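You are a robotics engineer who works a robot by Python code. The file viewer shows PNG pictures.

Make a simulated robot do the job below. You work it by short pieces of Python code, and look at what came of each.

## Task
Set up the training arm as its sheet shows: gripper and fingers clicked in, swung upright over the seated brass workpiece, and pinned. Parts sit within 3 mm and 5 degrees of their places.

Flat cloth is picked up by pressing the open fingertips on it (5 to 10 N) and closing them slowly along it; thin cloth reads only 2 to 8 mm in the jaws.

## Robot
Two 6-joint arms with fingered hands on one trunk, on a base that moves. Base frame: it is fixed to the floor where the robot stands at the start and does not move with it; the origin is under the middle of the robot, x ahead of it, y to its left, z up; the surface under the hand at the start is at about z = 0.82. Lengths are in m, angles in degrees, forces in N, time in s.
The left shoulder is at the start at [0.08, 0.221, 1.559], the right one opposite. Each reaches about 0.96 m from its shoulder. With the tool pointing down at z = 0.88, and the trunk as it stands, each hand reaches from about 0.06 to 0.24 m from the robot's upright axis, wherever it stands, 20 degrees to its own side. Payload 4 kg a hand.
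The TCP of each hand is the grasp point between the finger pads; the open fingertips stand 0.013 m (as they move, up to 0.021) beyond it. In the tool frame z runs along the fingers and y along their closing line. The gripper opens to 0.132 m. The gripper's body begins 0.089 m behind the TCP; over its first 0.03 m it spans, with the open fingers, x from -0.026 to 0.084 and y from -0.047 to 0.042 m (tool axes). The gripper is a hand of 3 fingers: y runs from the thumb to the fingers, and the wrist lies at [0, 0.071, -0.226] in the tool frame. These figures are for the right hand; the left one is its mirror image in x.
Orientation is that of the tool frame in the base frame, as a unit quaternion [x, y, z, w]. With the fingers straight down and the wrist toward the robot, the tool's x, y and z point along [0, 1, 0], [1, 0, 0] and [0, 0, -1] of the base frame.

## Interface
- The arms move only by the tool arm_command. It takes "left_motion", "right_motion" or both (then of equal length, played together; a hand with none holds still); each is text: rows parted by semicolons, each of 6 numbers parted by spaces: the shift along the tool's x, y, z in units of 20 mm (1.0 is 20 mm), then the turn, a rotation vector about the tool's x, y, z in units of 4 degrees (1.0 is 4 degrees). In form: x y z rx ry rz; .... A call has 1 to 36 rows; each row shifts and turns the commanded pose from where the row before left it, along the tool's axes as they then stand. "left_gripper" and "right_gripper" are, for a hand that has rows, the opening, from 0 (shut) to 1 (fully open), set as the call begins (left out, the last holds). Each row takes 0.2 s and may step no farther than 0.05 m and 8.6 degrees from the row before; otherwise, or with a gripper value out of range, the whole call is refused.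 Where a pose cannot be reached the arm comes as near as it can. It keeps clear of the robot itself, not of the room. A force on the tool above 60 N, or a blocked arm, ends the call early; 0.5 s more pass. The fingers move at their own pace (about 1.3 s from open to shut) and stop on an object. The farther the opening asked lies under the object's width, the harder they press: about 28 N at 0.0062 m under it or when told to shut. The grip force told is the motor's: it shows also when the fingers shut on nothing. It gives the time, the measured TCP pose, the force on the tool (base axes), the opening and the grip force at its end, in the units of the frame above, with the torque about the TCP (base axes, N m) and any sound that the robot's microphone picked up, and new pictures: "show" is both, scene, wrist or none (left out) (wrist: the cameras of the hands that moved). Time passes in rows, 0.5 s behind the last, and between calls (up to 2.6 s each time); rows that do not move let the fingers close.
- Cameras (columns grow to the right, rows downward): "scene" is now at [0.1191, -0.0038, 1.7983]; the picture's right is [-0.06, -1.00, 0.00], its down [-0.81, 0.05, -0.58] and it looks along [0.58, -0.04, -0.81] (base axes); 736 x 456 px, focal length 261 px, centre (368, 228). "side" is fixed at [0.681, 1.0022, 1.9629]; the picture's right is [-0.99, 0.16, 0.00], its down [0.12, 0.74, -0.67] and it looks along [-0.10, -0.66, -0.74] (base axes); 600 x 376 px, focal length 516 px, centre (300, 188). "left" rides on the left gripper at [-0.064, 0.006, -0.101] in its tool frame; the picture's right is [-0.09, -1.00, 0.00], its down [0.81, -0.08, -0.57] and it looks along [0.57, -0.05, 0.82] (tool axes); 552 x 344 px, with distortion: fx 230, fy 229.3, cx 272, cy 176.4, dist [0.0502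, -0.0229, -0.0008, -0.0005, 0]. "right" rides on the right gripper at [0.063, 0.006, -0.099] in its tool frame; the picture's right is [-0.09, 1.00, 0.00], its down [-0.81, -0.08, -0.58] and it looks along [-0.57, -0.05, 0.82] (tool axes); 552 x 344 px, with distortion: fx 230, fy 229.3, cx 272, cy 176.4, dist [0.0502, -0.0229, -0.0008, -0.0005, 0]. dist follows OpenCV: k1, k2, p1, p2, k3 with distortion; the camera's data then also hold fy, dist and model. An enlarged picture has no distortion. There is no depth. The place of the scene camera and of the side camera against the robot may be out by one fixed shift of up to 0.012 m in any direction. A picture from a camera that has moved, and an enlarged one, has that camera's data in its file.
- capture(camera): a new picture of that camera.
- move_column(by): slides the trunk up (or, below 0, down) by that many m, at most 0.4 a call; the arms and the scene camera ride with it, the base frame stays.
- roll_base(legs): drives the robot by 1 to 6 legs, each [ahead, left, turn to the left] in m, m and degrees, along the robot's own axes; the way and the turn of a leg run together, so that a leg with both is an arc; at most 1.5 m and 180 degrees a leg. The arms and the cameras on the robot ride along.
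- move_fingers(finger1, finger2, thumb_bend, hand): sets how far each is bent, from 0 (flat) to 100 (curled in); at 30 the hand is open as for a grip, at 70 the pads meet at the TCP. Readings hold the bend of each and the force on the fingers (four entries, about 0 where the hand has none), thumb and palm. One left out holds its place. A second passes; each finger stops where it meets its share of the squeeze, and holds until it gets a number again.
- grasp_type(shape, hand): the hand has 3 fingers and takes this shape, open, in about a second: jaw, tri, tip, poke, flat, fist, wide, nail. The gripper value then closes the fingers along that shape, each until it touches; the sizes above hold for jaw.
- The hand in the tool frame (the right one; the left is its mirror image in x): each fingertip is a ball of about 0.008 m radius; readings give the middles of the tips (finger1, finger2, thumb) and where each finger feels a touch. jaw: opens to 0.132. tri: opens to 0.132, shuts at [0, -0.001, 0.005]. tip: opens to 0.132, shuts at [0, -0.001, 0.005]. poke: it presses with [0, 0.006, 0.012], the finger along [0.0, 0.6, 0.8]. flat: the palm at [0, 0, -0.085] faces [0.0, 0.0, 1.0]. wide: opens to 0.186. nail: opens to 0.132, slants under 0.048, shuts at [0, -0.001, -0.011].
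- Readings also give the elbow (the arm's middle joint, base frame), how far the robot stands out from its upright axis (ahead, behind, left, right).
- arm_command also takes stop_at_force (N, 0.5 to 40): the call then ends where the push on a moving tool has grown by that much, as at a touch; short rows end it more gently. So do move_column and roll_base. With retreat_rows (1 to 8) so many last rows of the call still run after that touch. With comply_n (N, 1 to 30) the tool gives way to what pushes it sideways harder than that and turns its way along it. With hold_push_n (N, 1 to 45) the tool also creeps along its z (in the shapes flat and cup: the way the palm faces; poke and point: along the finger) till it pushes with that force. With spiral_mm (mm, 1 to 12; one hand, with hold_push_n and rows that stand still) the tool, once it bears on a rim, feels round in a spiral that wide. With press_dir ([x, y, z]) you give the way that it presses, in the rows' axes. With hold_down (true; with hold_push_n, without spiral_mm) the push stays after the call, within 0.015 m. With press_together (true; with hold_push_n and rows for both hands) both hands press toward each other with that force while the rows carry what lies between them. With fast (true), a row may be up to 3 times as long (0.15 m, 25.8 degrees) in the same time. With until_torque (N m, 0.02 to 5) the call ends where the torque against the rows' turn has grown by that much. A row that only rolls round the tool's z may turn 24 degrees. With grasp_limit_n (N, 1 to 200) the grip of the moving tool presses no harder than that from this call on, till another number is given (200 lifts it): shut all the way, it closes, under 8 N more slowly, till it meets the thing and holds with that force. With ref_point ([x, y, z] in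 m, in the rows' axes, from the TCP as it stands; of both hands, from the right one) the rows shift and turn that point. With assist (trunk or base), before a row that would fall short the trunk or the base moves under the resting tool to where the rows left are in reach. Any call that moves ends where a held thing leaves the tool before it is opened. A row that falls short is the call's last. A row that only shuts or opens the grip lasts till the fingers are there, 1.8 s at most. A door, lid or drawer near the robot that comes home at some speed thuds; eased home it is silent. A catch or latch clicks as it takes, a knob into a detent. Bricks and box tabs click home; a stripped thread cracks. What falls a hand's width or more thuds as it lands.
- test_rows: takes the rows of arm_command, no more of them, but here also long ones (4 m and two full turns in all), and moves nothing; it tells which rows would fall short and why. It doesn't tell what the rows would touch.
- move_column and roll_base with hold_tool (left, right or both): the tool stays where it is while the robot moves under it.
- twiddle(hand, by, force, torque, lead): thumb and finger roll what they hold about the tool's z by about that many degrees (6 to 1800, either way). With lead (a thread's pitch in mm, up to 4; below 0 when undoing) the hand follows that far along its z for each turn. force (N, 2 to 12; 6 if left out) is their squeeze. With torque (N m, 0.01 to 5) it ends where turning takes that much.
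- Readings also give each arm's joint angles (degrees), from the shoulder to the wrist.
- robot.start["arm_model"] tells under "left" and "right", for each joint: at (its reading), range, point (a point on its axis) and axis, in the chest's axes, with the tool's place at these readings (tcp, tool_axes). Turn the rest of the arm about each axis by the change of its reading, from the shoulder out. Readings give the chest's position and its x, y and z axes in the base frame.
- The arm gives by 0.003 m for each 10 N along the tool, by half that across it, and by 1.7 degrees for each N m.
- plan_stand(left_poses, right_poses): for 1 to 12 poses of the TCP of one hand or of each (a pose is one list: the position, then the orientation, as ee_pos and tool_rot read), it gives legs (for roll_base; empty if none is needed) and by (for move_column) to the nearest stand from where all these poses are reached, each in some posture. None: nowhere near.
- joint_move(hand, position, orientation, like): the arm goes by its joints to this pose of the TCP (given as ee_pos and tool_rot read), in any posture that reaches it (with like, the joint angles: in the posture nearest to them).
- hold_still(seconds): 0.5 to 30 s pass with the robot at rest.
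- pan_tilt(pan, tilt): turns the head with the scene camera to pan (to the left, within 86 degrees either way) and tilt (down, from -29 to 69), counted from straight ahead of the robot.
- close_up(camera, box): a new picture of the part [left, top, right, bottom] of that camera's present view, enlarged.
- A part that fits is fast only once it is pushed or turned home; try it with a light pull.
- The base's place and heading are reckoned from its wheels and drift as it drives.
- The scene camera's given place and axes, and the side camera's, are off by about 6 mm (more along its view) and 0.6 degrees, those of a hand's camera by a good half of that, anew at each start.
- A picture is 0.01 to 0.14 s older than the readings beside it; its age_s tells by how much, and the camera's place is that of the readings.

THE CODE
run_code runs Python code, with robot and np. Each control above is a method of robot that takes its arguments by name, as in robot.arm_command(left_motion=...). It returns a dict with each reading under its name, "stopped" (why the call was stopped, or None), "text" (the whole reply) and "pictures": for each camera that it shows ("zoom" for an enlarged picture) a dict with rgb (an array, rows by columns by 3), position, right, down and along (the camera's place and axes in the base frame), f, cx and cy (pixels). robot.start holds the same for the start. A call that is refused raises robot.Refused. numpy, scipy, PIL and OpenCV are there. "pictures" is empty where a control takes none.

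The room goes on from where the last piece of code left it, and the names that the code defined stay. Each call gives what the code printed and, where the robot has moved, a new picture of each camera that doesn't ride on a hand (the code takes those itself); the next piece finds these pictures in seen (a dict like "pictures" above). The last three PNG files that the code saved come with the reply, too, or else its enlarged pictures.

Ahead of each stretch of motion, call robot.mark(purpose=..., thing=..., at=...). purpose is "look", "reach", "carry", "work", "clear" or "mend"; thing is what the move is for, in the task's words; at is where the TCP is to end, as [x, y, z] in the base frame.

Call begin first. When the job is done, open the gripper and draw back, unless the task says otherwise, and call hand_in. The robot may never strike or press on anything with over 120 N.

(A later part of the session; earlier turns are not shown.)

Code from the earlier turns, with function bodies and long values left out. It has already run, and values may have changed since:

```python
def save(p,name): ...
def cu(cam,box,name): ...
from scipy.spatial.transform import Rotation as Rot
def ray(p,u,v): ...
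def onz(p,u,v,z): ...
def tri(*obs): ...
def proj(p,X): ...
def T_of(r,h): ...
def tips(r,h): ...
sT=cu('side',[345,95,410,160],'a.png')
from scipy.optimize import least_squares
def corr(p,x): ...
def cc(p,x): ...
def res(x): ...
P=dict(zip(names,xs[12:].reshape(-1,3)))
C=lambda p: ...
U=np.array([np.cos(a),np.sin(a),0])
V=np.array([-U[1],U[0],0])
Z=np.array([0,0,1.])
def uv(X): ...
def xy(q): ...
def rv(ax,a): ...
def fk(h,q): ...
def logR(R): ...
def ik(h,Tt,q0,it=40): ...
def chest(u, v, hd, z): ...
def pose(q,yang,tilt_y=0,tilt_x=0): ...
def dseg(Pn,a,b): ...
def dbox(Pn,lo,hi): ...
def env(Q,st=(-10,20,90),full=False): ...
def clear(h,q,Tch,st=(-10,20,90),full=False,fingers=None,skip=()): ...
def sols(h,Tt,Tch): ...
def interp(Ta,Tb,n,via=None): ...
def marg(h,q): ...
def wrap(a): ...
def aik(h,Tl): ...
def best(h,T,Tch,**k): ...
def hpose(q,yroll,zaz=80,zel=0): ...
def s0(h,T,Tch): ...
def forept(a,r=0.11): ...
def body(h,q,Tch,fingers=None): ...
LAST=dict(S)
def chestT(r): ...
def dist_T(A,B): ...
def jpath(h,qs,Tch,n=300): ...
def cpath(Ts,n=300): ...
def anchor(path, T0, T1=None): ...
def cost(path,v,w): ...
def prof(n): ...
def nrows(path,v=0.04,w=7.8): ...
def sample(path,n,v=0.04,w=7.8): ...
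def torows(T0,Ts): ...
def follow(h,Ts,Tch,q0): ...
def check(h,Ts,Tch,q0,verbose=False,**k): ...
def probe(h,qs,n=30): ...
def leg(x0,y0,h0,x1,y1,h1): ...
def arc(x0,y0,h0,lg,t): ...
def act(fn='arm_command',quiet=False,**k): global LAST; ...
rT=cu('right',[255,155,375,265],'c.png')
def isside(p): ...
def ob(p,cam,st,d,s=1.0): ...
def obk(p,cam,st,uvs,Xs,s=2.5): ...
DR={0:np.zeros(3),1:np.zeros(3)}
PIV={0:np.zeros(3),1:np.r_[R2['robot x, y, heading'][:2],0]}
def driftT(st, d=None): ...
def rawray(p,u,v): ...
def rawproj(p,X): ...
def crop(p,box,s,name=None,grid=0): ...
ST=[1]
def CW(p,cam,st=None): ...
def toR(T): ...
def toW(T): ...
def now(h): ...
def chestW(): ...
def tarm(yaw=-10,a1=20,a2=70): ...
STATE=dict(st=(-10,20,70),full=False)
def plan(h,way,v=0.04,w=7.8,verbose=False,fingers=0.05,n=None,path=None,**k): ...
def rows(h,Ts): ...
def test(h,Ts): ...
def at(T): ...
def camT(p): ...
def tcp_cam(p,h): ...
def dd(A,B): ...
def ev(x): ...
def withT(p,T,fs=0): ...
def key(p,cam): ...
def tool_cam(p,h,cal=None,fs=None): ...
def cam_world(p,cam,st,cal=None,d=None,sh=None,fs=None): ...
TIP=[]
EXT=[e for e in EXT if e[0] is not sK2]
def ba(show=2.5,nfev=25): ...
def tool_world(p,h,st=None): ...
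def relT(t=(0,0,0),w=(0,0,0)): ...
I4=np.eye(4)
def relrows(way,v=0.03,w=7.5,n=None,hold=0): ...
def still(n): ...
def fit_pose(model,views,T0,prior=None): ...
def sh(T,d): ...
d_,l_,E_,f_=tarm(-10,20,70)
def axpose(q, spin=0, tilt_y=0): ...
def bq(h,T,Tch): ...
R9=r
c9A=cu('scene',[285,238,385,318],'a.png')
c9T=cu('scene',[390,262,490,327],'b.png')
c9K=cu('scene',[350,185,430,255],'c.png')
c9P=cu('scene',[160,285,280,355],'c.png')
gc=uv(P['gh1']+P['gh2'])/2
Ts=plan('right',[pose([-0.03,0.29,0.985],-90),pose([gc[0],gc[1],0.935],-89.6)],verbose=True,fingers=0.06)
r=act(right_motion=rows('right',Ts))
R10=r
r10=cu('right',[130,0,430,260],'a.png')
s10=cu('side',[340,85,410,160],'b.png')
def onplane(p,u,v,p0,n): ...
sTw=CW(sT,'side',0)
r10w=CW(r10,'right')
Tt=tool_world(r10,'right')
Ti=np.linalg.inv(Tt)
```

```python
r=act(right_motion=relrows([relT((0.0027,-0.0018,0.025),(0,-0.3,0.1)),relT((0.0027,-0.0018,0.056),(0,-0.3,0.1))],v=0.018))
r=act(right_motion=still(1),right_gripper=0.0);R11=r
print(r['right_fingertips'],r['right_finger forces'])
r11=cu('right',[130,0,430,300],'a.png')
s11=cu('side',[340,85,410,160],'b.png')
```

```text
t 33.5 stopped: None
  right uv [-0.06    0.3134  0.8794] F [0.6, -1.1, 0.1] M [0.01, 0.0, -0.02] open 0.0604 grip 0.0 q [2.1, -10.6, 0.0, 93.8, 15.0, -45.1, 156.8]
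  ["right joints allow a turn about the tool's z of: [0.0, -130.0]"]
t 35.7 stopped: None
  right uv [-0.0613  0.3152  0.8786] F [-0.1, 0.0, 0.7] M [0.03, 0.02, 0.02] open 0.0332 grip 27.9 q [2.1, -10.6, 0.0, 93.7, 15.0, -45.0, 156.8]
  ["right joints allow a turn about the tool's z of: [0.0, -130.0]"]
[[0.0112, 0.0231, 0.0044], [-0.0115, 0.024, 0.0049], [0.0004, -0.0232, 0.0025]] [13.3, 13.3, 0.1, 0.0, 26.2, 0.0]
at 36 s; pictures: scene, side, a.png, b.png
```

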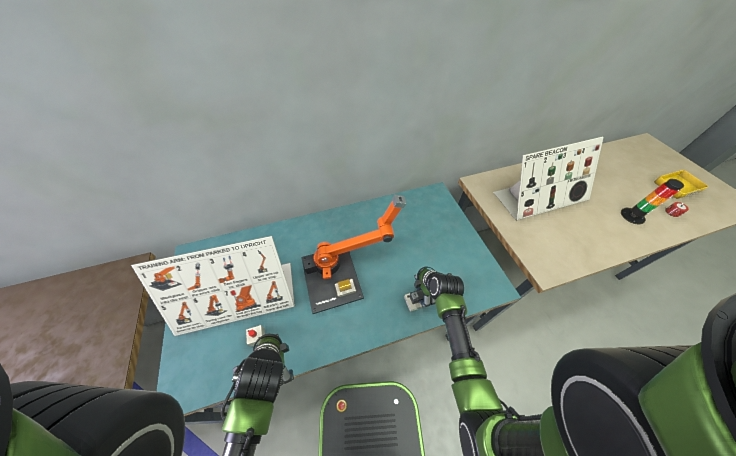

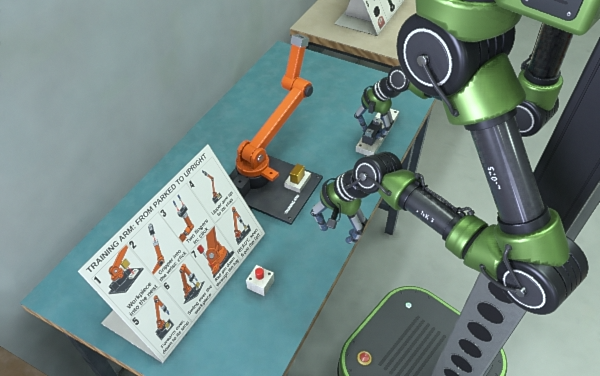

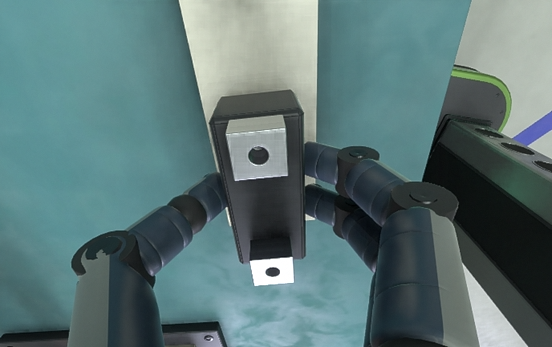

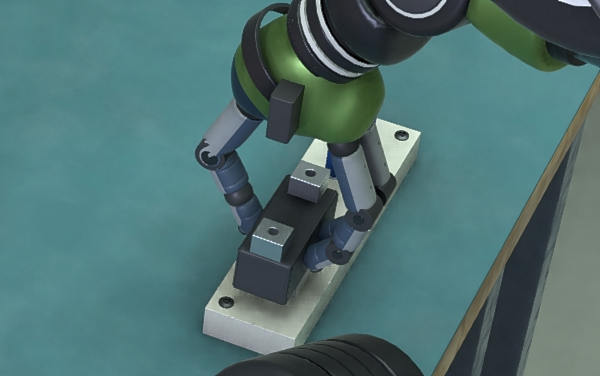

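```python
KB=np.array([uv(P[n]) for n in ('k1','k2','k3','k4')]);SL=np.array([uv(P[n]) for n in ('s1','s2','s3','s4')])
SK=(KB.mean(0)+SL.mean(0))/2
ex=KB[0]-KB[3]+KB[1]-KB[2];ey=KB[1]-KB[0]+KB[2]-KB[3];nn=np.cross(ey,ex);nn/=np.linalg.norm(nn)
print(SK,'lateral az',np.degrees(np.arctan2(ex[1],ex[0])),'normal',nn,np.degrees(np.arcsin(nn[2])),f_)
T0=now('right');q=uv(T0[:3,3])
up=lambda T,dz: sh(T,[0,0,dz])
def blend(Ta,Tb,t,q):
    T=np.eye(4);T[:3,:3]=Ta[:3,:3]@Rot.from_rotvec(t*Rot.from_matrix(Ta[:3,:3].T@Tb[:3,:3]).as_rotvec()).as_matrix();T[:3,3]=xy(q);return T
Tpre=axpose(SK+0.072*f_)
p=cpath([up(T0,0.03),up(T0,0.06),blend(T0,Tpre,0.3,[-0.04,0.36,1.06]),blend(T0,Tpre,0.65,[-0.03,0.45,1.19]),blend(T0,Tpre,0.93,SK+0.092*f_-0.025*l_),Tpre])
Ts=[up(T0,0.005),up(T0,0.015),up(T0,0.03)]+sample(p,nrows(p))
_=check('right',Ts,chestW(),LAST['right_joint angles'],True,fingers=0.034,**STATE);test('right',Ts)
```

```text
[-0.0721  0.5548  1.1482] lateral az 79.73489015326442 normal [ 0.3372 -0.0679  0.939 ] 69.88004249133269 [ 0.3368 -0.0594  0.9397]
[-0.0578  0.3135  0.8836] [  2. -10.  94.  14. -45. 158.] 14 (0.047, 'fin', 'table')
[-0.0578  0.3135  0.8936] [  2. -11.  96.  14. -47. 158.] 14 (0.057, 'fin', 'table')
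[-0.0578  0.3135  0.9086] [  2. -11.  99.  13. -49. 159.] 13 (0.072, 'fin', 'table')
[-0.0578  0.3135  0.924 ] [  2. -11. 102.  13. -52. 160.] 12 (0.087, 'fin', 'table')
[-0.0573  0.3147  0.9546] [  2. -11. 107.  13. -57. 160.] 12 (0.117, 'fin', 'table')
[-0.0528  0.325   0.991 ] [  4. -10. 111.  19. -64. 153.] 19 (0.127, 'fin', 'hub')
[-0.0473  0.3387  1.0198] [  7.  -7. 112.  26. -71. 145.] 27 (0.122, 'fin', 'hub')
[-0.042   0.3536  1.0474] [  9.  -3. 113.  32. -78. 139.] 33 (0.12, 'fin', 'hub')
[-0.0373  0.3706  1.0807] [ 11.   2. 113.  37. -85. 135.] 30 (0.118, 'fin', 'hub')
[-0.0335  0.3897  1.1138] [ 12.   8. 111.  42. -91. 133.] 24 (0.11, 'fin', 'fore')
[-0.0308  0.411   1.1456] [ 12.  13. 109.  47. -96. 132.] 19 (0.099, 'fin', 'fore')
[-0.0296  0.4351  1.1752] [  12.   20.  104.   51. -101.  130.] 14 (0.084, 'fin', 'fore')
[-0.031   0.4589  1.1979] [  12.   25.   99.   56. -104.  126.] 11 (0.076, 'fin', 'fore')
[-0.0359  0.482   1.2168] [  11.   31.   92.   60. -107.  122.] 8 (0.075, 'fin', 'fore')
[-0.0419  0.5065  1.2308] [  10.   36.   85.   63. -109.  117.] 6 (0.076, 'fin', 'fore')
[-0.046   0.5289  1.2339] [   9.   41.   76.   65. -110.  111.] 5 (0.073, 'fin', 'fore')
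[-0.0474  0.5438  1.2228] [   8.   43.   69.   65. -110.  106.] 5 (0.06, 'fin', 'fore')
[-0.0479  0.5505  1.2159] [   8.   45.   66.   64. -110.  103.] 5 (0.053, 'fin', 'fore')
right 18 rows; joint margin 4.7 clear (0.047, 'fin', 'table')
every row is in reach
at 36 s; pictures: scene, side
```

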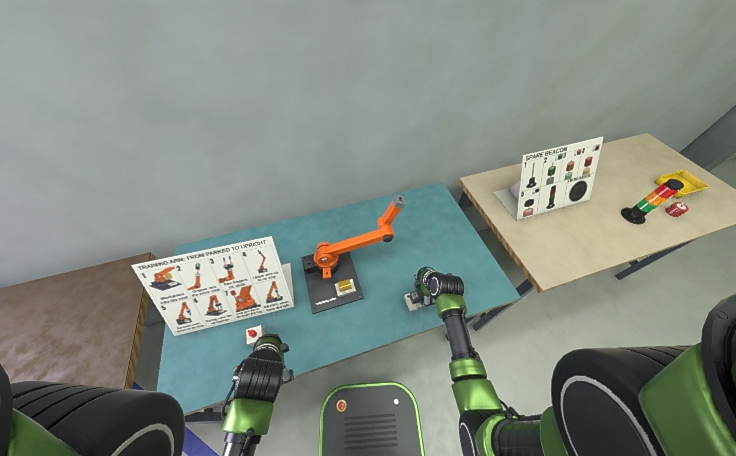

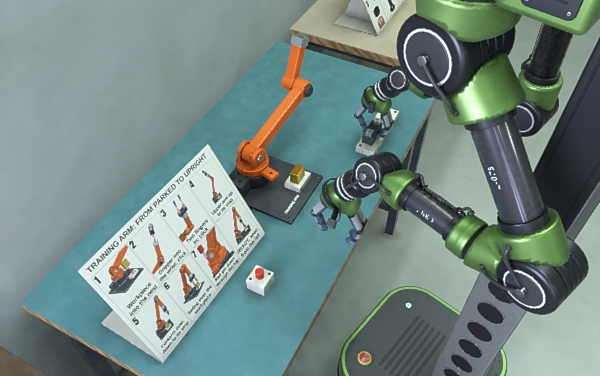

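```python
p=cpath([up(T0,0.03),up(T0,0.06),blend(T0,Tpre,0.3,[-0.04,0.36,1.06]),blend(T0,Tpre,0.68,[-0.033,0.44,1.18]),axpose(SK+0.080*f_-0.047*l_)])
Ts=[up(T0,0.005),up(T0,0.015),up(T0,0.03)]+sample(p,nrows(p))
_=check('right',Ts,chestW(),LAST['right_joint angles'],False,fingers=0.034,**STATE)
robot.mark(purpose='carry',thing='gripper into the wrist',at=at(axpose(SK+0.036*f_)))
r=act(right_motion=rows('right',Ts));R12=r
print(r['right_fingertips'],r['right_finger forces'])
r12=cu('right',[150,0,410,260],'a.png')
s12=cu('side',[275,0,355,62],'b.png')
c12=cu('scene',[365,160,455,230],'c.png')
print([(n,proj(CW(r12,'right'),P[n])) for n in ('k1','k2','k3','k4','s1','s2','s3','s4')])
```

```text
right 18 rows; joint margin 1.1 clear (0.047, 'fin', 'table')
t 40.5 stopped: None
  right uv [-0.06    0.5057  1.2221] F [-0.9, 0.2, -1.8] M [-0.03, 0.03, 0.0] open 0.0331 grip 28.1 q [9.6, 37.0, 0.0, 81.4, 67.7, -114.3, 110.5]
  ["right joints allow a turn about the tool's z of: [70.0, 0.0]"]
[[0.0112, 0.0231, 0.0044], [-0.0115, 0.024, 0.0049], [0.0004, -0.0232, 0.0025]] [13.0, 13.0, 0.0, 0.1, 25.3, 0.0]
[('k1', array([211.2755,  32.1443])), ('k2', array([280.0245,  23.3536])), ('k3', array([284.3713,  97.5296])), ('k4', array([223.4516, 103.6583])), ('s1', array([235.8646,  45.0886])), ('s2', array([257.2046,  42.6377])), ('s3', array([261.3146,  85.9317])), ('s4', array([241.8726,  87.9754]))]
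at 40 s; pictures: scene, side, a.png, b.png, c.png
```

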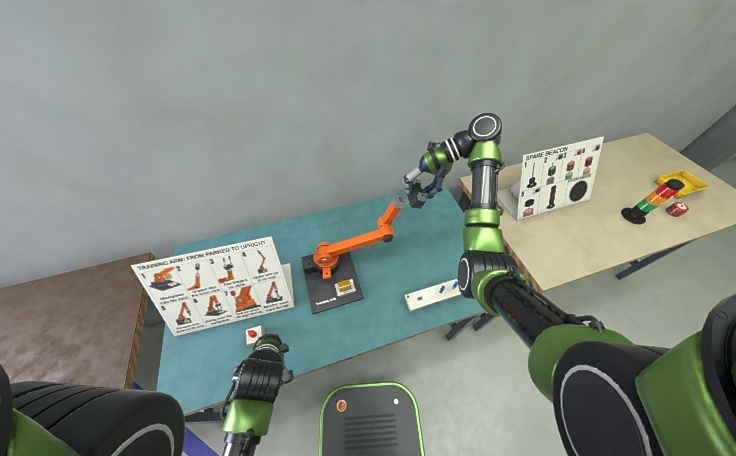

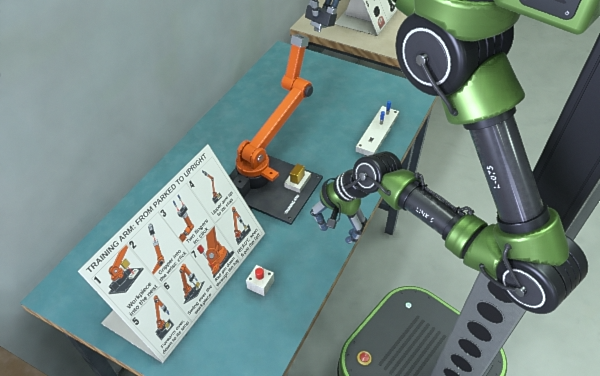

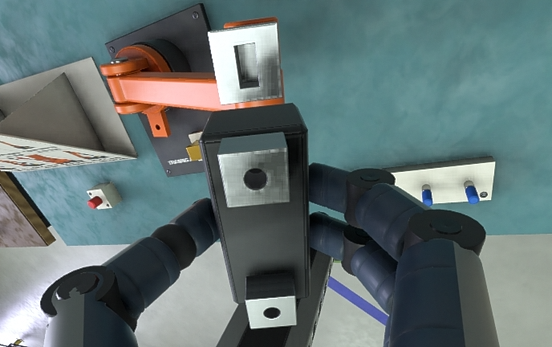

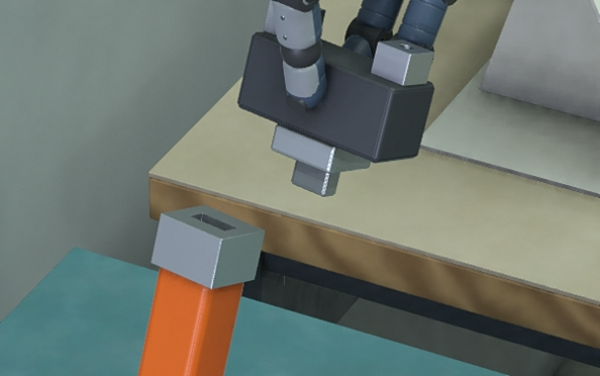

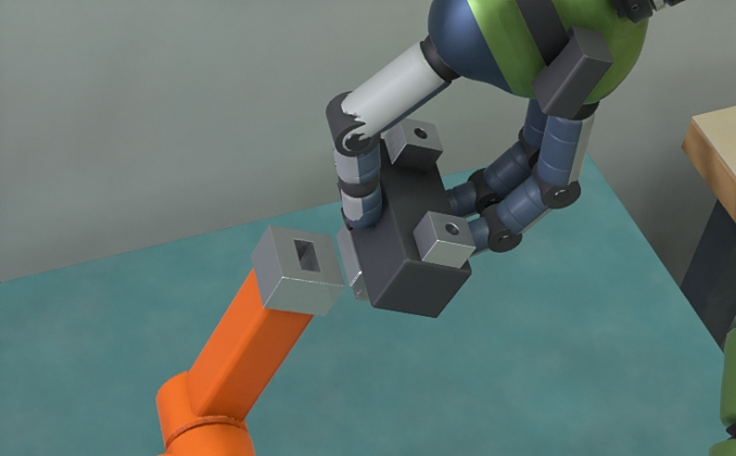

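```python
r12a=cu('right',[205,5,305,90],'a.png')
r12b=cu('right',[205,90,325,180],'b.png')
r12c=cu('right',[220,190,330,260],'c.png')
```

```text
at 40 s; pictures: a.png, b.png, c.png
```

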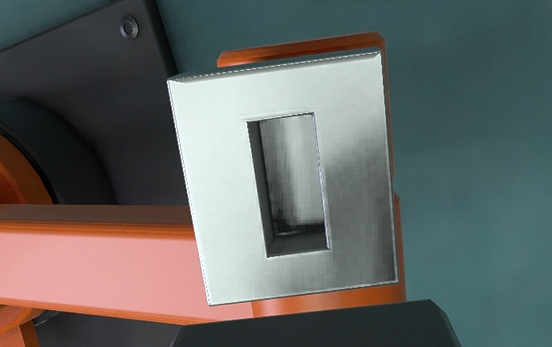

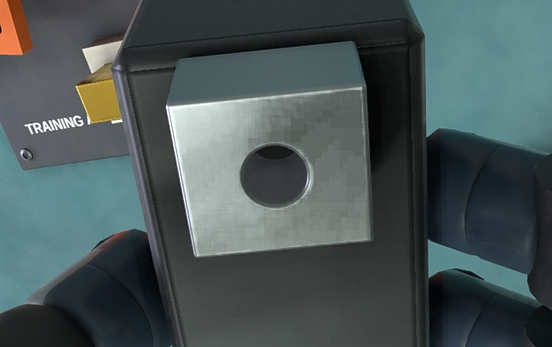

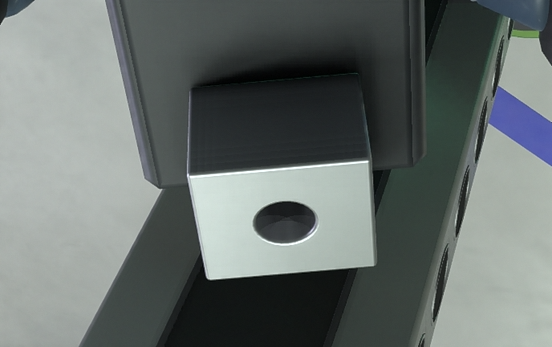

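```python
ob(r12a,'right',2,dict(k1=(166,79),k2=(384,52),k3=(399,282),k4=(210,305),s1=(247,121),s2=(315,113),s3=(330,249),s4=(267,257)),2.0)
ob(r12,'right',2,dict(pin=(91,205),lughole=(160,124),trs=(484,195),tr3=(491,200),tr4=(494,157)),1.5)
ob(s12,'side',2,dict(k1=(161,215),k2=(205,205),k3=(265,230),k4=(221,239)))
ob(c12,'scene',2,dict(k1=(271,226),k2=(330,235),k3=(344,285),k4=(283,277),s1=(293,239),s2=(312,241),s3=(320,271),s4=(301,269)))
ba()
Tt=tool_world(r12,'right');Ti=np.linalg.inv(Tt)
def gmodel(dm):
    a,b,hs,L,Wd,zb,cl,cw,zc,tl,tw,zt=dm
    return dict(n1=(.03+a,-b,0),n2=(.03+a,b,0),n3=(.03-a,b,0),n4=(.03-a,-b,0),nh=(.03,0,0),nb1=(.03+a,-b,hs),nb2=(.03+a,b,hs),
      f1=(-.03+a,-b,0),f2=(-.03+a,b,0),f3=(-.03-a,b,0),f4=(-.03-a,-b,0),fh=(-.03,0,0),fb1=(-.03+a,-b,hs),fb2=(-.03+a,b,hs),
      b1=(L,-Wd,zb),b2=(-L,-Wd,zb),b3=(-L,Wd,zb),b4=(L,Wd,zb),t1=(L,-Wd,hs),t2=(-L,-Wd,hs),t3=(-L,Wd,hs),
      c1=(cl,-cw,zc),c2=(-cl,-cw,zc),c3=(-cl,cw,zc),g1=(tl,-tw,zt),g2=(-tl,-tw,zt),g3=(-tl,tw,zt))
views=[(CW(r12b,'right'),dict(n1=(165,107),n2=(365,87),n3=(373,240),n4=(194,257),nh=(276,176),nb1=(177,59),nb2=(355,42)),2),
(CW(r12c,'right'),dict(f1=(186,175),f2=(372,163),f3=(377,265),f4=(207,280),fh=(286,222),fb1=(191,88),fb2=(359,73)),2),
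(CW(s12,'side'),dict(g1=(291,182),g2=(323,196),g3=(334,192),c1=(271,149),c2=(329,172),c3=(370,166),b1=(237,104),b2=(372,163),b3=(418,157),t1=(253,31),t2=(394,88),t3=(434,84),fh=(404,45)),1.5),
(CW(c12,'scene'),dict(nh=(420,133),fh=(452,229),b2=(369,306),b3=(437,318),t2=(405,260),t3=(472,270)),1.5)]
dm0=np.array([.009,.01,.015,.039,.017,.046,.017,.017,.059,.009,.005,.075])
def f(x):
    T=Tt@relT((0,0,-0.023))@ev(x[:6]);m=gmodel(dm0+x[6:]);r=[]
    for cam,pts,s in views:
        for n,(u,v) in pts.items(): r+=list((proj(cam,(T@np.r_[m[n],1])[:3])-[u,v])/s)
    return np.r_[r,x[6:]/0.004]
so=least_squares(f,np.zeros(18),x_scale=0.01,loss='soft_l1');print(np.round(so.fun,1));DM=dm0+so.x[6:];print(DM)
Gh=relT((0,0,-0.023))@ev(so.x[:6]);print('gripper in hand',dd(I4,Gh),'tongue tip',Gh@[0,0,DM[-1],1])
def sockT():
    KB=np.array([P[n] for n in ('k1','k2','k3','k4')]);SL=np.array([P[n] for n in ('s1','s2','s3','s4')])
    x=KB[0]-KB[3]+KB[1]-KB[2];x[2]=0;x/=np.linalg.norm(x);y=KB[1]-KB[0]+KB[2]-KB[3];y-=x*(x@y);y/=np.linalg.norm(y)
    T=np.eye(4);T[:3,:3]=np.array([x,y,np.cross(x,y)]).T;T[:3,3]=(KB.mean(0)+SL.mean(0))/2;print('slot',np.linalg.norm(SL[0]-SL[3]),np.linalg.norm(SL[0]-SL[1]),np.linalg.norm(SL[2]-SL[3]));return T
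TS=sockT();print('socket in hand',dd(Tt,TS),uv(TS[:3,3]),uv(TS[:3,0]),uv(TS[:3,2]))
```

```text
scene [-0.0037  0.0042 -0.0047] [-0.2921 -0.4185  0.0493] -0.0007
side [ 0.0016  0.0083 -0.0017] [-0.2262 -0.4387 -0.0364] 0.0002
left [-0.0023 -0.0003  0.0019] [-0.1856  0.4169 -0.0882] 0.002
right [ 0.0017  0.0001 -0.0111] [-0.1879  0.1207  0.3125] -0.0023
drift 1 [0.0008 0.0015] -1.100774317359062
drift 2 [0.0069 0.0015] -1.2647323473942873
rms 0.5655111521920523 cost 83.28094887601375 [(('right', 2, 'tr4'), array([1., 3.]))]
shots [('left', array([-0.6,  0.1,  0.7])), ('left', array([-0.3, -0.5,  0.8])), ('left', array([-0.3,  0.6, -0.4])), ('left', array([0.7, 1.5, 0.5])), ('right', array([-1.2,  0.2, -0.3])), ('right', array([-0.2,  0.1, -0.1])), ('right', array([ 1.4,  0.1, -0.6])), ('right', array([ 0.2, -0.2,  0.2])), ('right', array([-0.9, -0.3, -0.1])), ('scene', array([-0.1, -0.9,  0.4])), ('scene', array([ 0.1, -0.7,  1. ])), ('scene', array([ 0.2,  0.5, -0.7])), ('scene', array([ 0. ,  0.5, -0.2])), ('scene', array([-0.3,  0.2, -0.4])), ('scene', array([-0. ,  0.4, -0.1]))]
[-0.2 -0.4  0.2 -0.3  0.4  0.2 -0.1 -0.  -0.7  0.4  0.5  0.2  0.3 -0.2  0.7  1.1 -0.3 -0.3 -0.   0.4 -0.  -0.6 -0.2  0.6  0.1 -0.1  0.3  0.4 -0.2
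 -0.2 -0.2 -0.6 -0.1  0.9 -0.7 -0.8 -0.2  0.1 -1.   0.2 -0.9  1.1  1.3 -0.5 -1.5 -0.6 -0.9  1.1 -1.4  0.2 -0.  -0.4  0.3  1.9 -0.6  0.3 -1.3  0.3
  0.9  0.6 -0.3 -0.3  0.1 -0.5  0.5  0.7 -0.1 -0.  -0.3 -0.   0.1  0.1 -0.1 -0.2 -0.1  0.  -0.1 -0.6]
[0.0086 0.0099 0.0138 0.0389 0.0174 0.0465 0.0166 0.0164 0.0585 0.0091 0.0046 0.0726]
gripper in hand (array([ -0.9,   1.5, -23.6]), array([0.84, 0.43, 0.14])) tongue tip [-0.0004  0.0004  0.049   1.    ]
slot 0.020931872169755488 0.011230898661405109 0.011109347713857144
socket in hand (array([46.5, -3.1, 80.2]), array([-0.01,  0.34, -0.4 ])) [-0.0726  0.5543  1.1488] [0.175  0.9846 0.    ] [-0.3355  0.0596 -0.9402]
at 40 s; pictures: none, as the robot has not moved
```

```python
Srel=Ti@TS
def gpose(hgt): return Srel@relT((0,0,-DM[-1]-hgt))@np.linalg.inv(Gh)
Gp=gpose(0.004);print(dd(I4,Gp))
mid=gpose(0.018);mid[:3,3]-=Srel[:3,0]*0.008
r=act(right_motion=relrows([mid,Gp],v=0.018));R13=r
s13=cu('side',[270,5,335,62],'a.png')
c13=cu('scene',[365,165,445,225],'b.png')
r13=cu('right',[150,0,410,260],'c.png')
```

```text
(array([46.9, -4.3, 27.2]), array([-0.85, -0.09, -0.53]))
t 41.9 stopped: None
  right uv [-0.0646  0.5558  1.1988] F [0.2, -0.7, -0.9] M [0.02, 0.0, -0.01] open 0.0331 grip 28.2 q [7.1, 43.3, 0.0, 66.1, 63.1, -109.5, 101.8]
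  ["right joints allow a turn about the tool's z of: [70.0, -10.0]"]
at 42 s; pictures: scene, side, a.png, b.png, c.png
```

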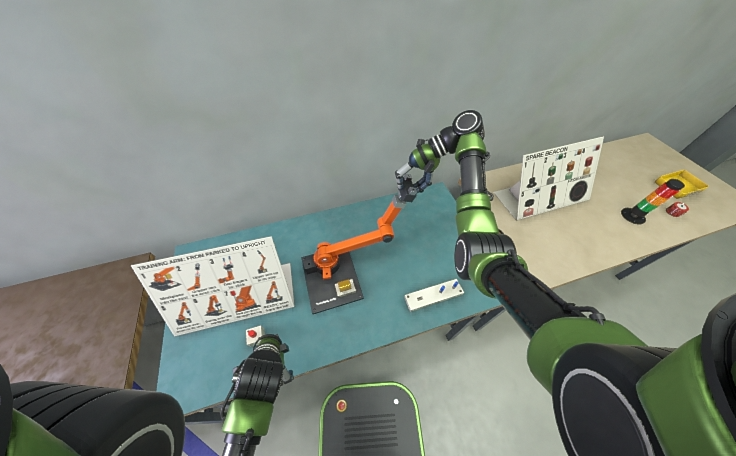

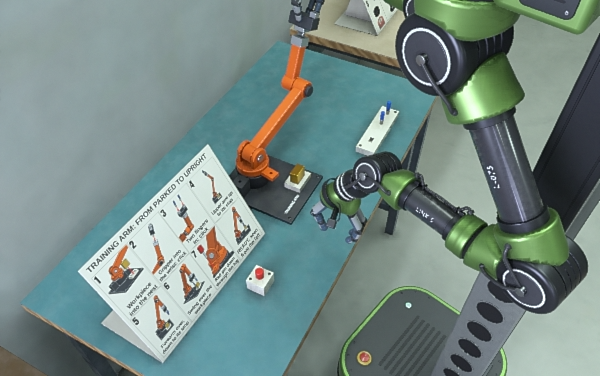

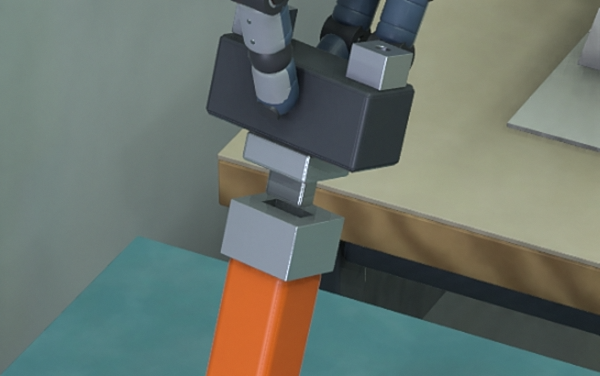

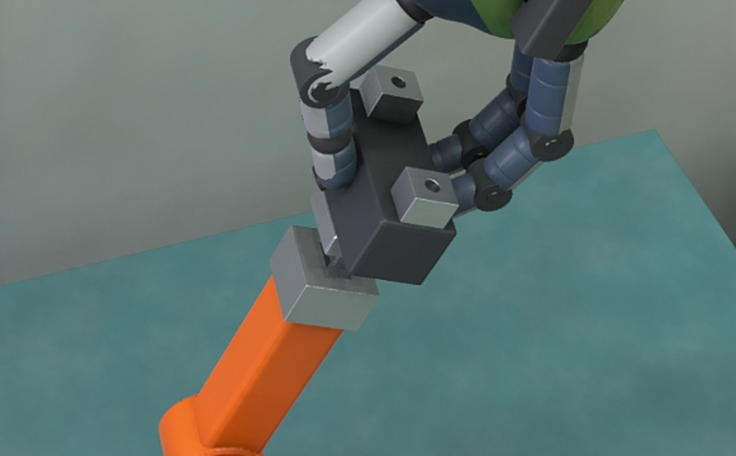

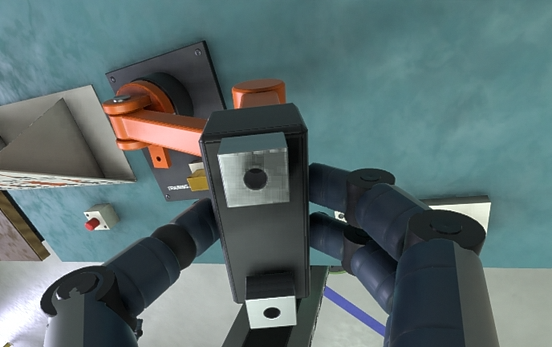

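```python
def local(p,cam,pts):
    c=CW(p,cam);e=np.array([np.array(q)-proj(c,P[n]) for n,q in pts.items()]);print(cam,'offset',np.round(e,1).tolist());c['cx']+=e[:,0].mean();c['cy']+=e[:,1].mean();return c
sv=local(s13,'side',dict(k1=(231,199),k3=(345,217),k4=(297,227),s1=(262,201),s4=(298,218),s3=(313,213)))
cv=local(c13,'scene',dict(k1=(293,225),k3=(379,294),k4=(307,286)))
GM=gmodel(DM)
Tg=fit_pose(GM,[(sv,dict(g1=(266,191),g2=(298,206),g3=(310,202),c1=(243,158),c2=(302,181),c3=(348,175),b1=(206,112),b2=(352,172),b3=(398,165),t1=(221,34),t3=(415,86),fh=(382,47))),
 (cv,dict(nh=(398,81),fh=(432,185),b2=(350,276),b3=(420,286),t2=(383,222),t3=(457,231)))],TS@relT((0,0,-DM[-1]-0.004)),prior=[.01,.01,.01,.005,.005,.005])
print('tongue tip vs slot',dd(TS,Tg@relT((0,0,DM[-1]))))
```

```text
side offset [[-1.2, -0.4], [1.0, -0.7], [-0.2, -0.0], [0.5, 0.2], [-2.1, 0.8], [-1.6, -1.3]]
scene offset [[1.4, -2.6], [-0.4, -4.4], [0.1, -1.7]]
res [-0.5  0.5  1.3 -0.3  1.5  1.4 -0.9 -1.8  2.3  1.1 -0.1 -1.  -0.8 -0.6 -0.6 -0.3 -0.7 -1.8 -0.9  0.  -0.3  0.1 -0.2  2.5  0.5  1.4 -0.4  1.5 -2.7
 -1.7  1.4 -0.8 -0.3 -1.7  1.4  1.3  0.  -0.  -0.1  0.4 -0.2 -0.9]
tongue tip vs slot (array([ 0.3, -0.6, -4.5]), array([ 0.11, -0.06, -0.26]))
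at 42 s; pictures: none, as the robot has not moved
```

```python
gz=Gh[:3,2];p0=np.array(LAST['right_ee_pos'])
Ts=[relT(np.array([-0.0003,0.0005,0])+gz*d) for d in (0.003,0.007,0.011,0.015,0.018,0.021,0.023,0.025,0.027)]
robot.mark(purpose='work',thing='gripper into the wrist: click',at=at(axpose(SK+0.035*f_)))
r=act(right_motion=torows(I4,Ts),stop_at_force=20);R14=r
print('in by',-(toW(T_of(r,'right'))[:3,3]-toW(T_of(R13,'right'))[:3,3])@xy(f_),r['right_fingertips'],r['right_finger forces']);print(r['text'])
s14=cu('side',[270,5,335,62],'a.png')
r14=cu('right',[150,0,410,260],'c.png')
```

```text
t 44.0 stopped: None
  right uv [-0.0707  0.5556  1.1831] F [-2.2, -5.6, 12.0] M [-0.05, 0.03, 0.01] open 0.0334 grip 28.2 q [6.5, 42.2, 0.0, 65.0, 62.3, -107.7, 99.8]
  ["right joints allow a turn about the tool's z of: [70.0, -10.0]", 'heard: snap']
in by 0.016783750951081942 [[0.0112, 0.0231, 0.0044], [-0.0115, 0.024, 0.0049], [0.0004, -0.0232, 0.0025]] [14.6, 14.6, 0.0, 0.1, 27.5, 0.0]
time: 44.0
left_ee_pos: [0.4845, 0.3135, 0.9976]
left_tool_rot: [-0.499, 0.866, 0.0, 0.001]
left_contact_force: [-0.4, 0.7, 0.1]
left_ft_torque: [0.02, 0.01, 0.0]
left_opening: 0.0478
left_finger_force: 0.0
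left_shape: jaw
left_bend: [56.0, 56.0, 56.0]
left_finger forces: [0.0, 0.1, 0.0, 0.0, 0.1, 0.0]
left_fingertips: [[-0.0115, 0.0327, 0.0057], [0.012, 0.0316, 0.005], [0.0006, -0.0328, 0.0041]]
left_joint angles: [-7.9, -46.7, 0.0, 134.4, -21.3, -52.8, -145.7]
left_elbow: [0.2372, 0.635, 1.2739]
right_ee_pos: [0.4891, -0.2728, 1.1831]
right_tool_rot: [0.912, -0.375, 0.063, -0.153]
right_contact_force: [-2.2, -5.6, 12.0]
right_ft_torque: [-0.05, 0.03, 0.01]
right_opening: 0.0334
right_finger_force: 28.2
right_shape: jaw
right_bend: [61.0, 61.0, 60.0]
right_finger forces: [14.6, 14.6, 0.0, 0.1, 27.5, 0.0]
right_fingertips: [[0.0112, 0.0231, 0.0044], [-0.0115, 0.024, 0.0049], [0.0004, -0.0232, 0.0025]]
right_touch: [[0.0118, 0.0186, 0.0038], [-0.0103, 0.0185, 0.0039], [0.0002, -0.017, 0.0037]]
right_joint angles: [6.5, 42.2, 0.0, 65.0, 62.3, -107.7, 99.8]
right_elbow: [0.1974, -0.0923, 1.3068]
right joints allow a turn about the tool's z of: [70.0, -10.0]
trunk travel left (down, up): [-0.812, 0.028]
robot x, y, heading: [0.153, 0.3426, -48.6]
stands out: [0.778, 0.29, 0.315, 0.35]
chest position: [0.1525, 0.3406, 1.5587]
chest axes: [[0.6564, -0.7544, -0.0009], [0.7544, 0.6564, 0.0008], [0.0, -0.0012, 1.0]]
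head pan, tilt: [-3.7, 54.1]
heard: snap
at 44 s; pictures: scene, side, a.png, c.png
```

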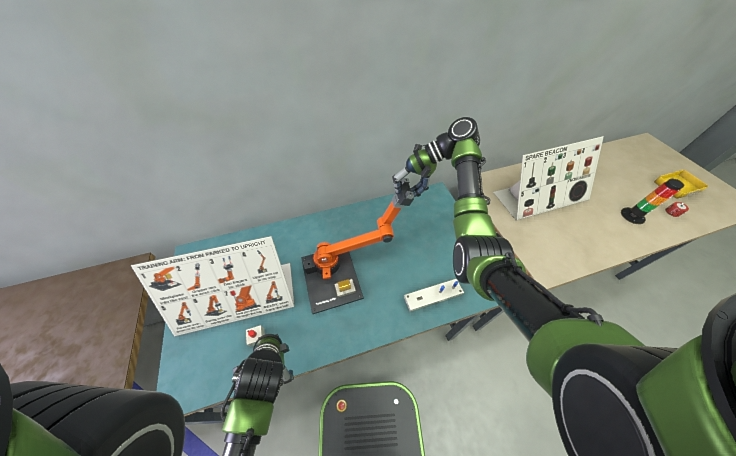

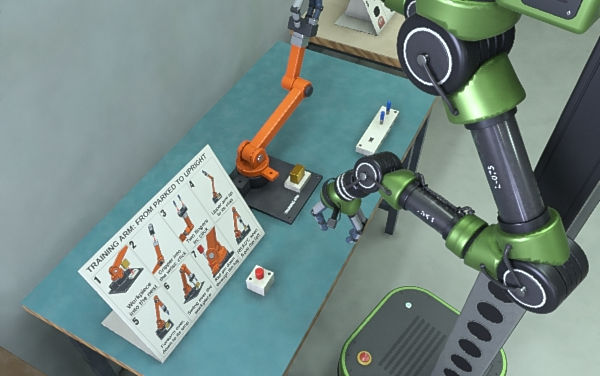

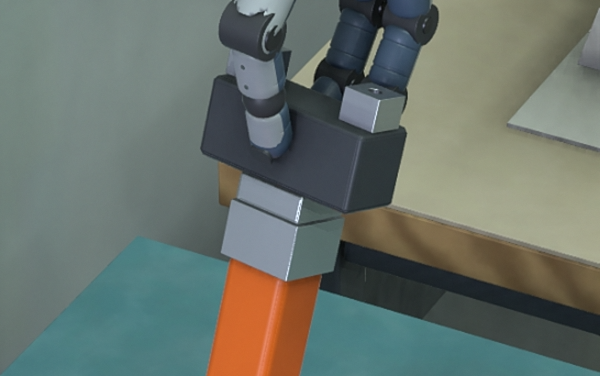

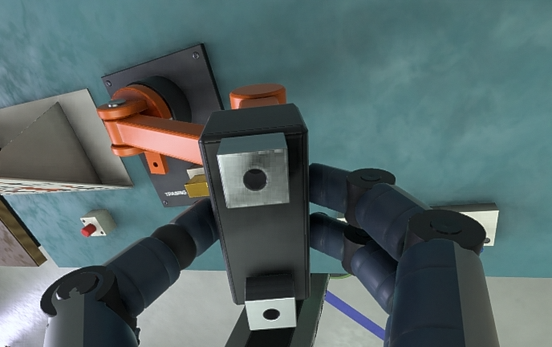

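```python
Ts=[relT(-gz*d) for d in (0.005,0.009,0.0115,0.0115,0.0115,0.0115)]
r=act(right_motion=torows(I4,Ts));R15=r
print('moved',(toW(T_of(r,'right'))[:3,3]-toW(T_of(R14,'right'))[:3,3])@xy(f_),[ (k,v) for k,v in r.items() if 'mean' in k])
s15=cu('side',[270,5,335,62],'a.png')
```

```text
t 45.2 stopped: None
  right uv [-0.0704  0.5552  1.1825] F [0.2, -2.0, -6.2] M [-0.02, 0.0, -0.04] open 0.0332 grip 27.9 q [6.6, 42.2, 0.0, 65.5, 62.5, -108.2, 100.4]
  ["right joints allow a turn about the tool's z of: [70.0, -10.0]"]
moved -0.0004426080468765596 [('left_mean force', [0.24, 0.14, -0.34]), ('right_mean force', [0.05, -2.39, -5.58])]
at 45 s; pictures: scene, side, a.png
```

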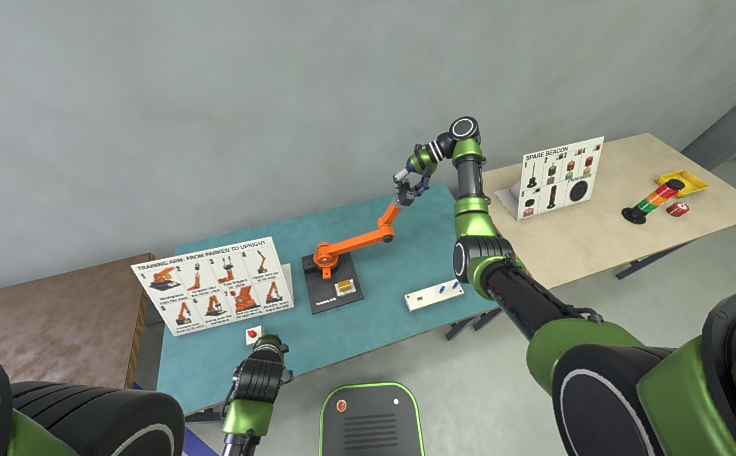

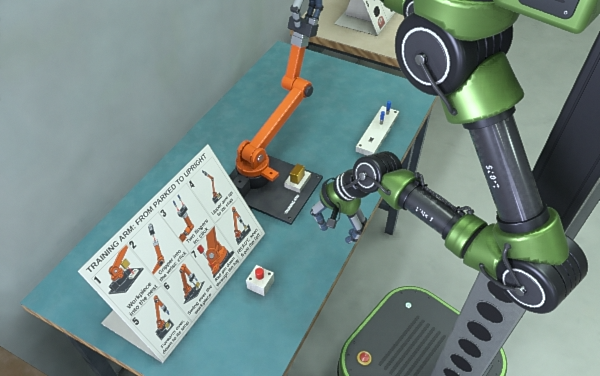

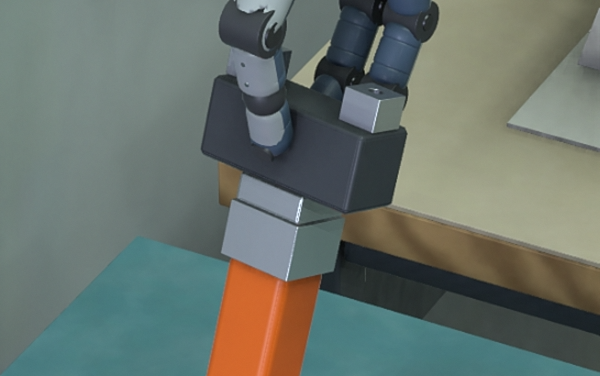

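```python
robot.mark(purpose='clear',thing='gripper',at=at(axpose(SK+0.09*f_)))
r=act('grasp_type',shape='tip',hand='right');R16=r
print(r['right_fingertips'],r['right_bend'],r['right_shape'])
r16=robot.capture(camera='right')['pictures']['right'];save(r16,'a.png')
s16=cu('side',[270,5,335,62],'b.png')
c16=cu('scene',[365,165,445,225],'c.png')
```

```text
t 46.1 stopped: None
  left uv [-0.5412  0.2036  0.9969] F [0.3, 0.0, -0.7] M [-0.01, -0.01, 0.01] open 0.0478 grip 0.1 q [-7.9, -46.8, 0.0, 134.5, -21.3, -52.8, -145.7]
  right uv [-0.071   0.5552  1.1848] F [0.6, -0.4, -0.2] M [0.0, 0.0, 0.03] open 0.1314 grip 0.0 q [6.6, 42.4, 0.0, 65.3, 62.5, -108.3, 100.4]
[[0.0122, 0.07, 0.0076], [-0.0119, 0.0699, 0.0065], [0.0002, -0.0728, 0.0044]] [32.0, 32.0, 30.0] tip
at 46 s; pictures: scene, side, a.png, b.png, c.png
```

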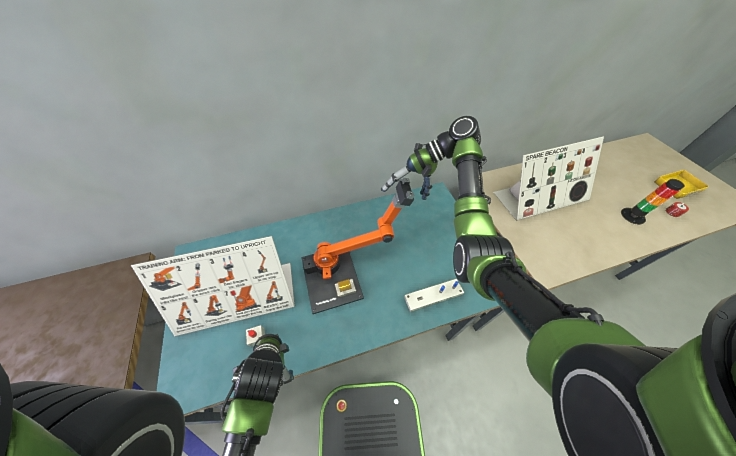

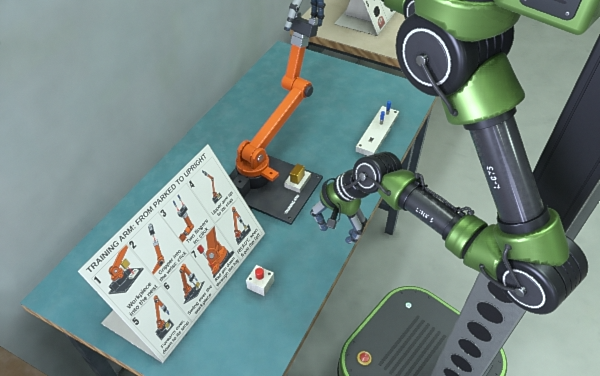

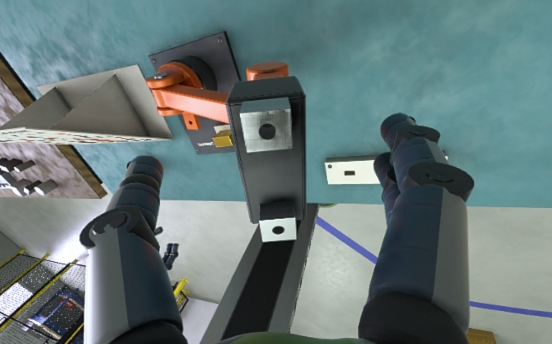

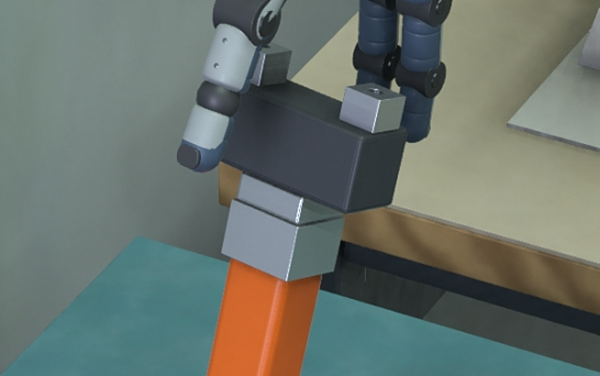

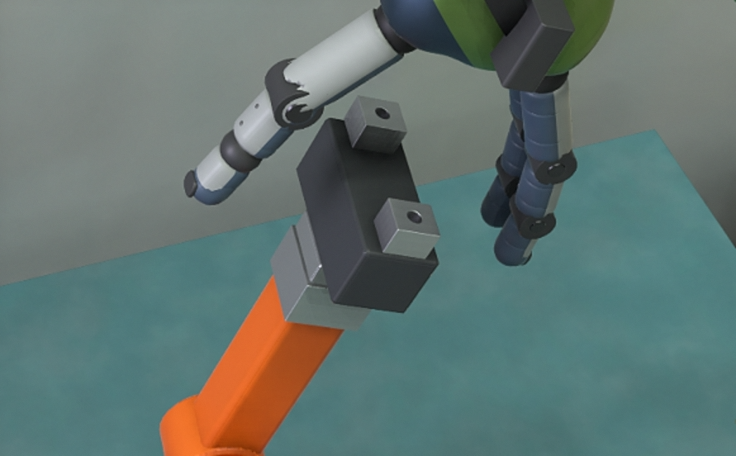

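```python
r16a=cu('right',[210,70,330,160],'a.png')
r16b=cu('right',[220,190,330,260],'b.png')
```

```text
at 46 s; pictures: a.png, b.png
```

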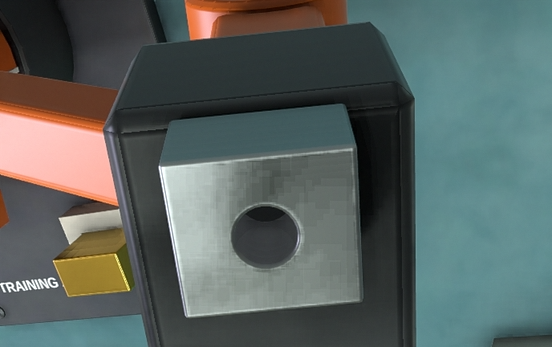

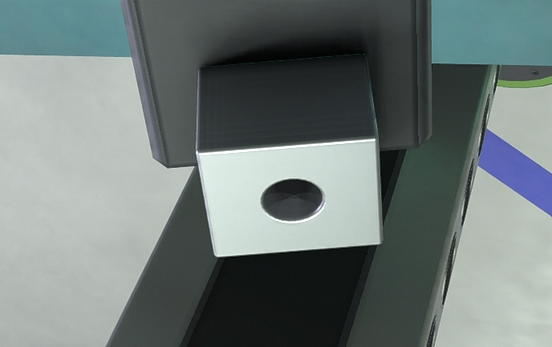

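```python
cv=local(c16,'scene',dict(k1=(293,225),k4=(307,286)))
Tg=fit_pose(GM,[(CW(r16a,'right'),dict(n1=(159,167),n2=(357,148),n3=(363,302),n4=(188,318),nh=(266,236),nb1=(169,121),nb2=(346,103))),
 (CW(r16b,'right'),dict(f1=(195,152),f2=(378,138),f3=(383,244),f4=(216,257),fh=(293,201),fb1=(198,68),fb2=(366,54))),
 (CW(s16,'side'),dict(fh=(375,91),b2=(345,212),b3=(391,205),t3=(407,128))),(cv,dict(nh=(382,113),fh=(415,216),b2=(332,303),b3=(403,313)))],TS@relT((0,0,-DM[8])),prior=[.01,.01,.01,.005,.005,.005])
print(dd(TS,Tg))
TG=TS@relT((0,0,-DM[8]));HF=(TG@[.03,0,0,1])[:3];HN=(TG@[-.03,0,0,1])[:3];print(uv(HF),uv(HN))
print('hole dia',np.linalg.norm(onplane(CW(r16a,'right'),231,238,HF,TG[:3,2])-onplane(CW(r16a,'right'),301,234,HF,TG[:3,2])))
STATE=dict(st=(-10,20,70),full=True)
F1=uv(P['f1']);F2=uv(P['f2']);print(F1,F2)
T0=now('right');Tf=pose(F1+[0,0,0.04],-55)
way=[sh(T0,xy(f_)*0.045),blend(T0,Tf,0.2,SK+0.088*f_-0.05*l_+0.02*d_),blend(T0,Tf,0.55,[0.01,0.40,1.14]),blend(T0,Tf,0.9,[0.026,0.325,1.0]),Tf]
Ts=plan('right',way,verbose=True,fingers=0.06,skip=('fing',));test('right',Ts)
```

```text
scene offset [[1.0, -2.3], [-0.3, -1.4]]
res [-1.3 -1.3  0.5 -1.5  1.1 -0.9 -3.1 -1.   0.1  0.8  0.5 -0.7  0.7 -0.   1.6  3.3  1.   3.2  0.4  0.5 -1.1 -0.   0.4  0.5  1.7  0.   0.9  0.6 -2.7
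  3.4 -3.   3.5 -3.2  1.  -2.   2.1 -1.4  1.5 -2.9  2.3 -2.   0.5  0.1  0.6  0.1  0.   0.  -0.4  0.6 -0.8]
(array([  1.1,   0.4, -58.3]), array([-0.11,  0.17, -0.24]))
[-0.0477  0.5803  1.2038] [-0.0582  0.5213  1.2038]
hole dia 0.007280185978195795
[0.0269 0.3132 0.8915] [0.0815 0.3132 0.8915]
[-0.0582  0.5551  1.199 ] [   7.   45.   63.   63. -109.  101.] 6 (0.015, 'fin', 'grip')
[-0.048   0.5515  1.2264] [   8.   46.   66.   64. -111.  104.] 4 (0.039, 'fin', 'grip')
[-0.0371  0.5164  1.2305] [   9.   40.   79.   63. -112.  112.] 3 (0.041, 'fin', 'grip')
[-0.0254  0.4814  1.2278] [  11.   34.   89.   61. -113.  118.] 2 (0.043, 'fin', 'grip')
[-0.0127  0.4529  1.2076] [  13.   29.   95.   59. -112.  120.] 3 (0.045, 'fin', 'grip')
[-0.002   0.4295  1.1806] [  15.   24.   99.   56. -111.  119.] 4 (0.055, 'fin', 'grip')
[0.0071 0.4082 1.1513] [  16.   20.  101.   53. -109.  118.] 6 (0.076, 'fin', 'grip')
[0.014  0.3867 1.1216] [  18.   15.  103.   50. -106.  117.] 9 (0.094, 'fin', 'grip')
[0.019  0.3662 1.0908] [  19.   11.  105.   47. -103.  115.] 12 (0.116, 'fin', 'grip')
[0.0226 0.3478 1.0585] [ 20.   6. 105.  44. -98. 114.] 17 (0.14, 'fin', 'grip')
[0.025  0.3327 1.0244] [ 20.   3. 103.  41. -93. 112.] 22 (0.153, 'palm', 'grip')
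[0.0263 0.3223 0.9886] [ 20.   0. 101.  39. -88. 111.] 27 (0.151, 'fin', 'table')
[0.0269 0.3166 0.9593] [ 20.  -1.  97.  38. -83. 109.] 32 (0.122, 'fin', 'table')
[0.0269 0.3141 0.9408] [ 20.  -1.  95.  38. -80. 108.] 35 (0.104, 'fin', 'table')
[0.0269 0.3132 0.9315] [ 20.  -1.  93.  38. -78. 108.] 37 (0.095, 'fin', 'table')
right 15 rows; joint margin 2.3 clear (0.015, 'fin', 'grip')
every row is in reach
at 46 s; pictures: scene, side
```

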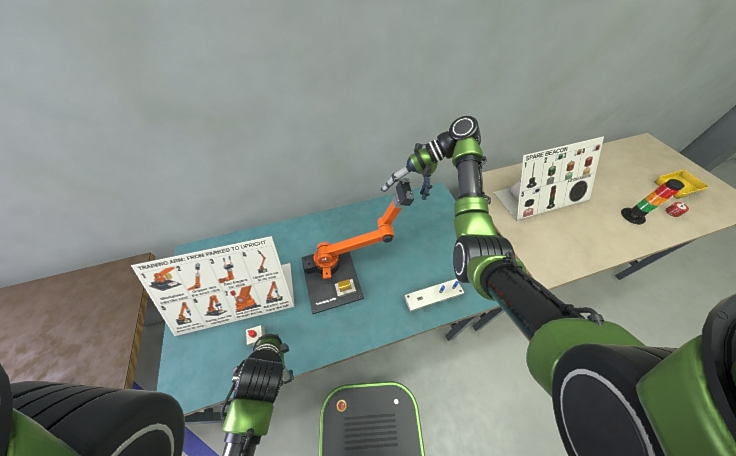

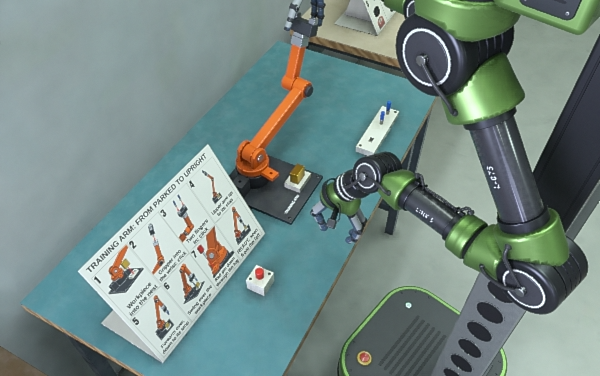

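```python
robot.mark(purpose='reach',thing='first finger',at=at(pose(F1-[0,0,0.008],-55)))
r=act(right_motion=rows('right',Ts),right_gripper=0.29);R17=r
print(r['right_fingertips'],r['right_bend'])
r17=cu('right',[150,20,410,240],'a.png')
s17=cu('side',[350,70,420,135],'b.png')
print([(n,proj(CW(r17,'right'),P[n])) for n in ('f1','f2','tr3','tr4','trs')],[proj(tool_cam(r17,'right'),x) for x in r['right_fingertips']])
```

```text
t 50.0 stopped: None
  right uv [0.0249 0.3148 0.9302] F [0.2, 0.0, -1.0] M [0.02, 0.02, 0.0] open 0.0377 grip 0.2 q [20.5, -2.0, 0.0, 93.8, 37.9, -78.2, 107.3]
  ["right joints allow a turn about the tool's z of: [50.0, -60.0]"]
[[0.0122, 0.0273, 0.0053], [-0.0112, 0.0273, 0.0046], [-0.0007, -0.0279, 0.0036]] [59.0, 58.0, 59.0]
[('f1', array([253.4083, 179.7367])), ('f2', array([325.1395,  59.1325])), ('tr3', array([402.1956,  13.6316])), ('tr4', array([290.7507, -70.6991])), ('trs', array([371.9582,  23.6988]))] [array([334.7943, 182.2499]), array([334.1135, 240.0332]), array([182.2226, 230.3475])]
at 50 s; pictures: scene, side, a.png, b.png
```

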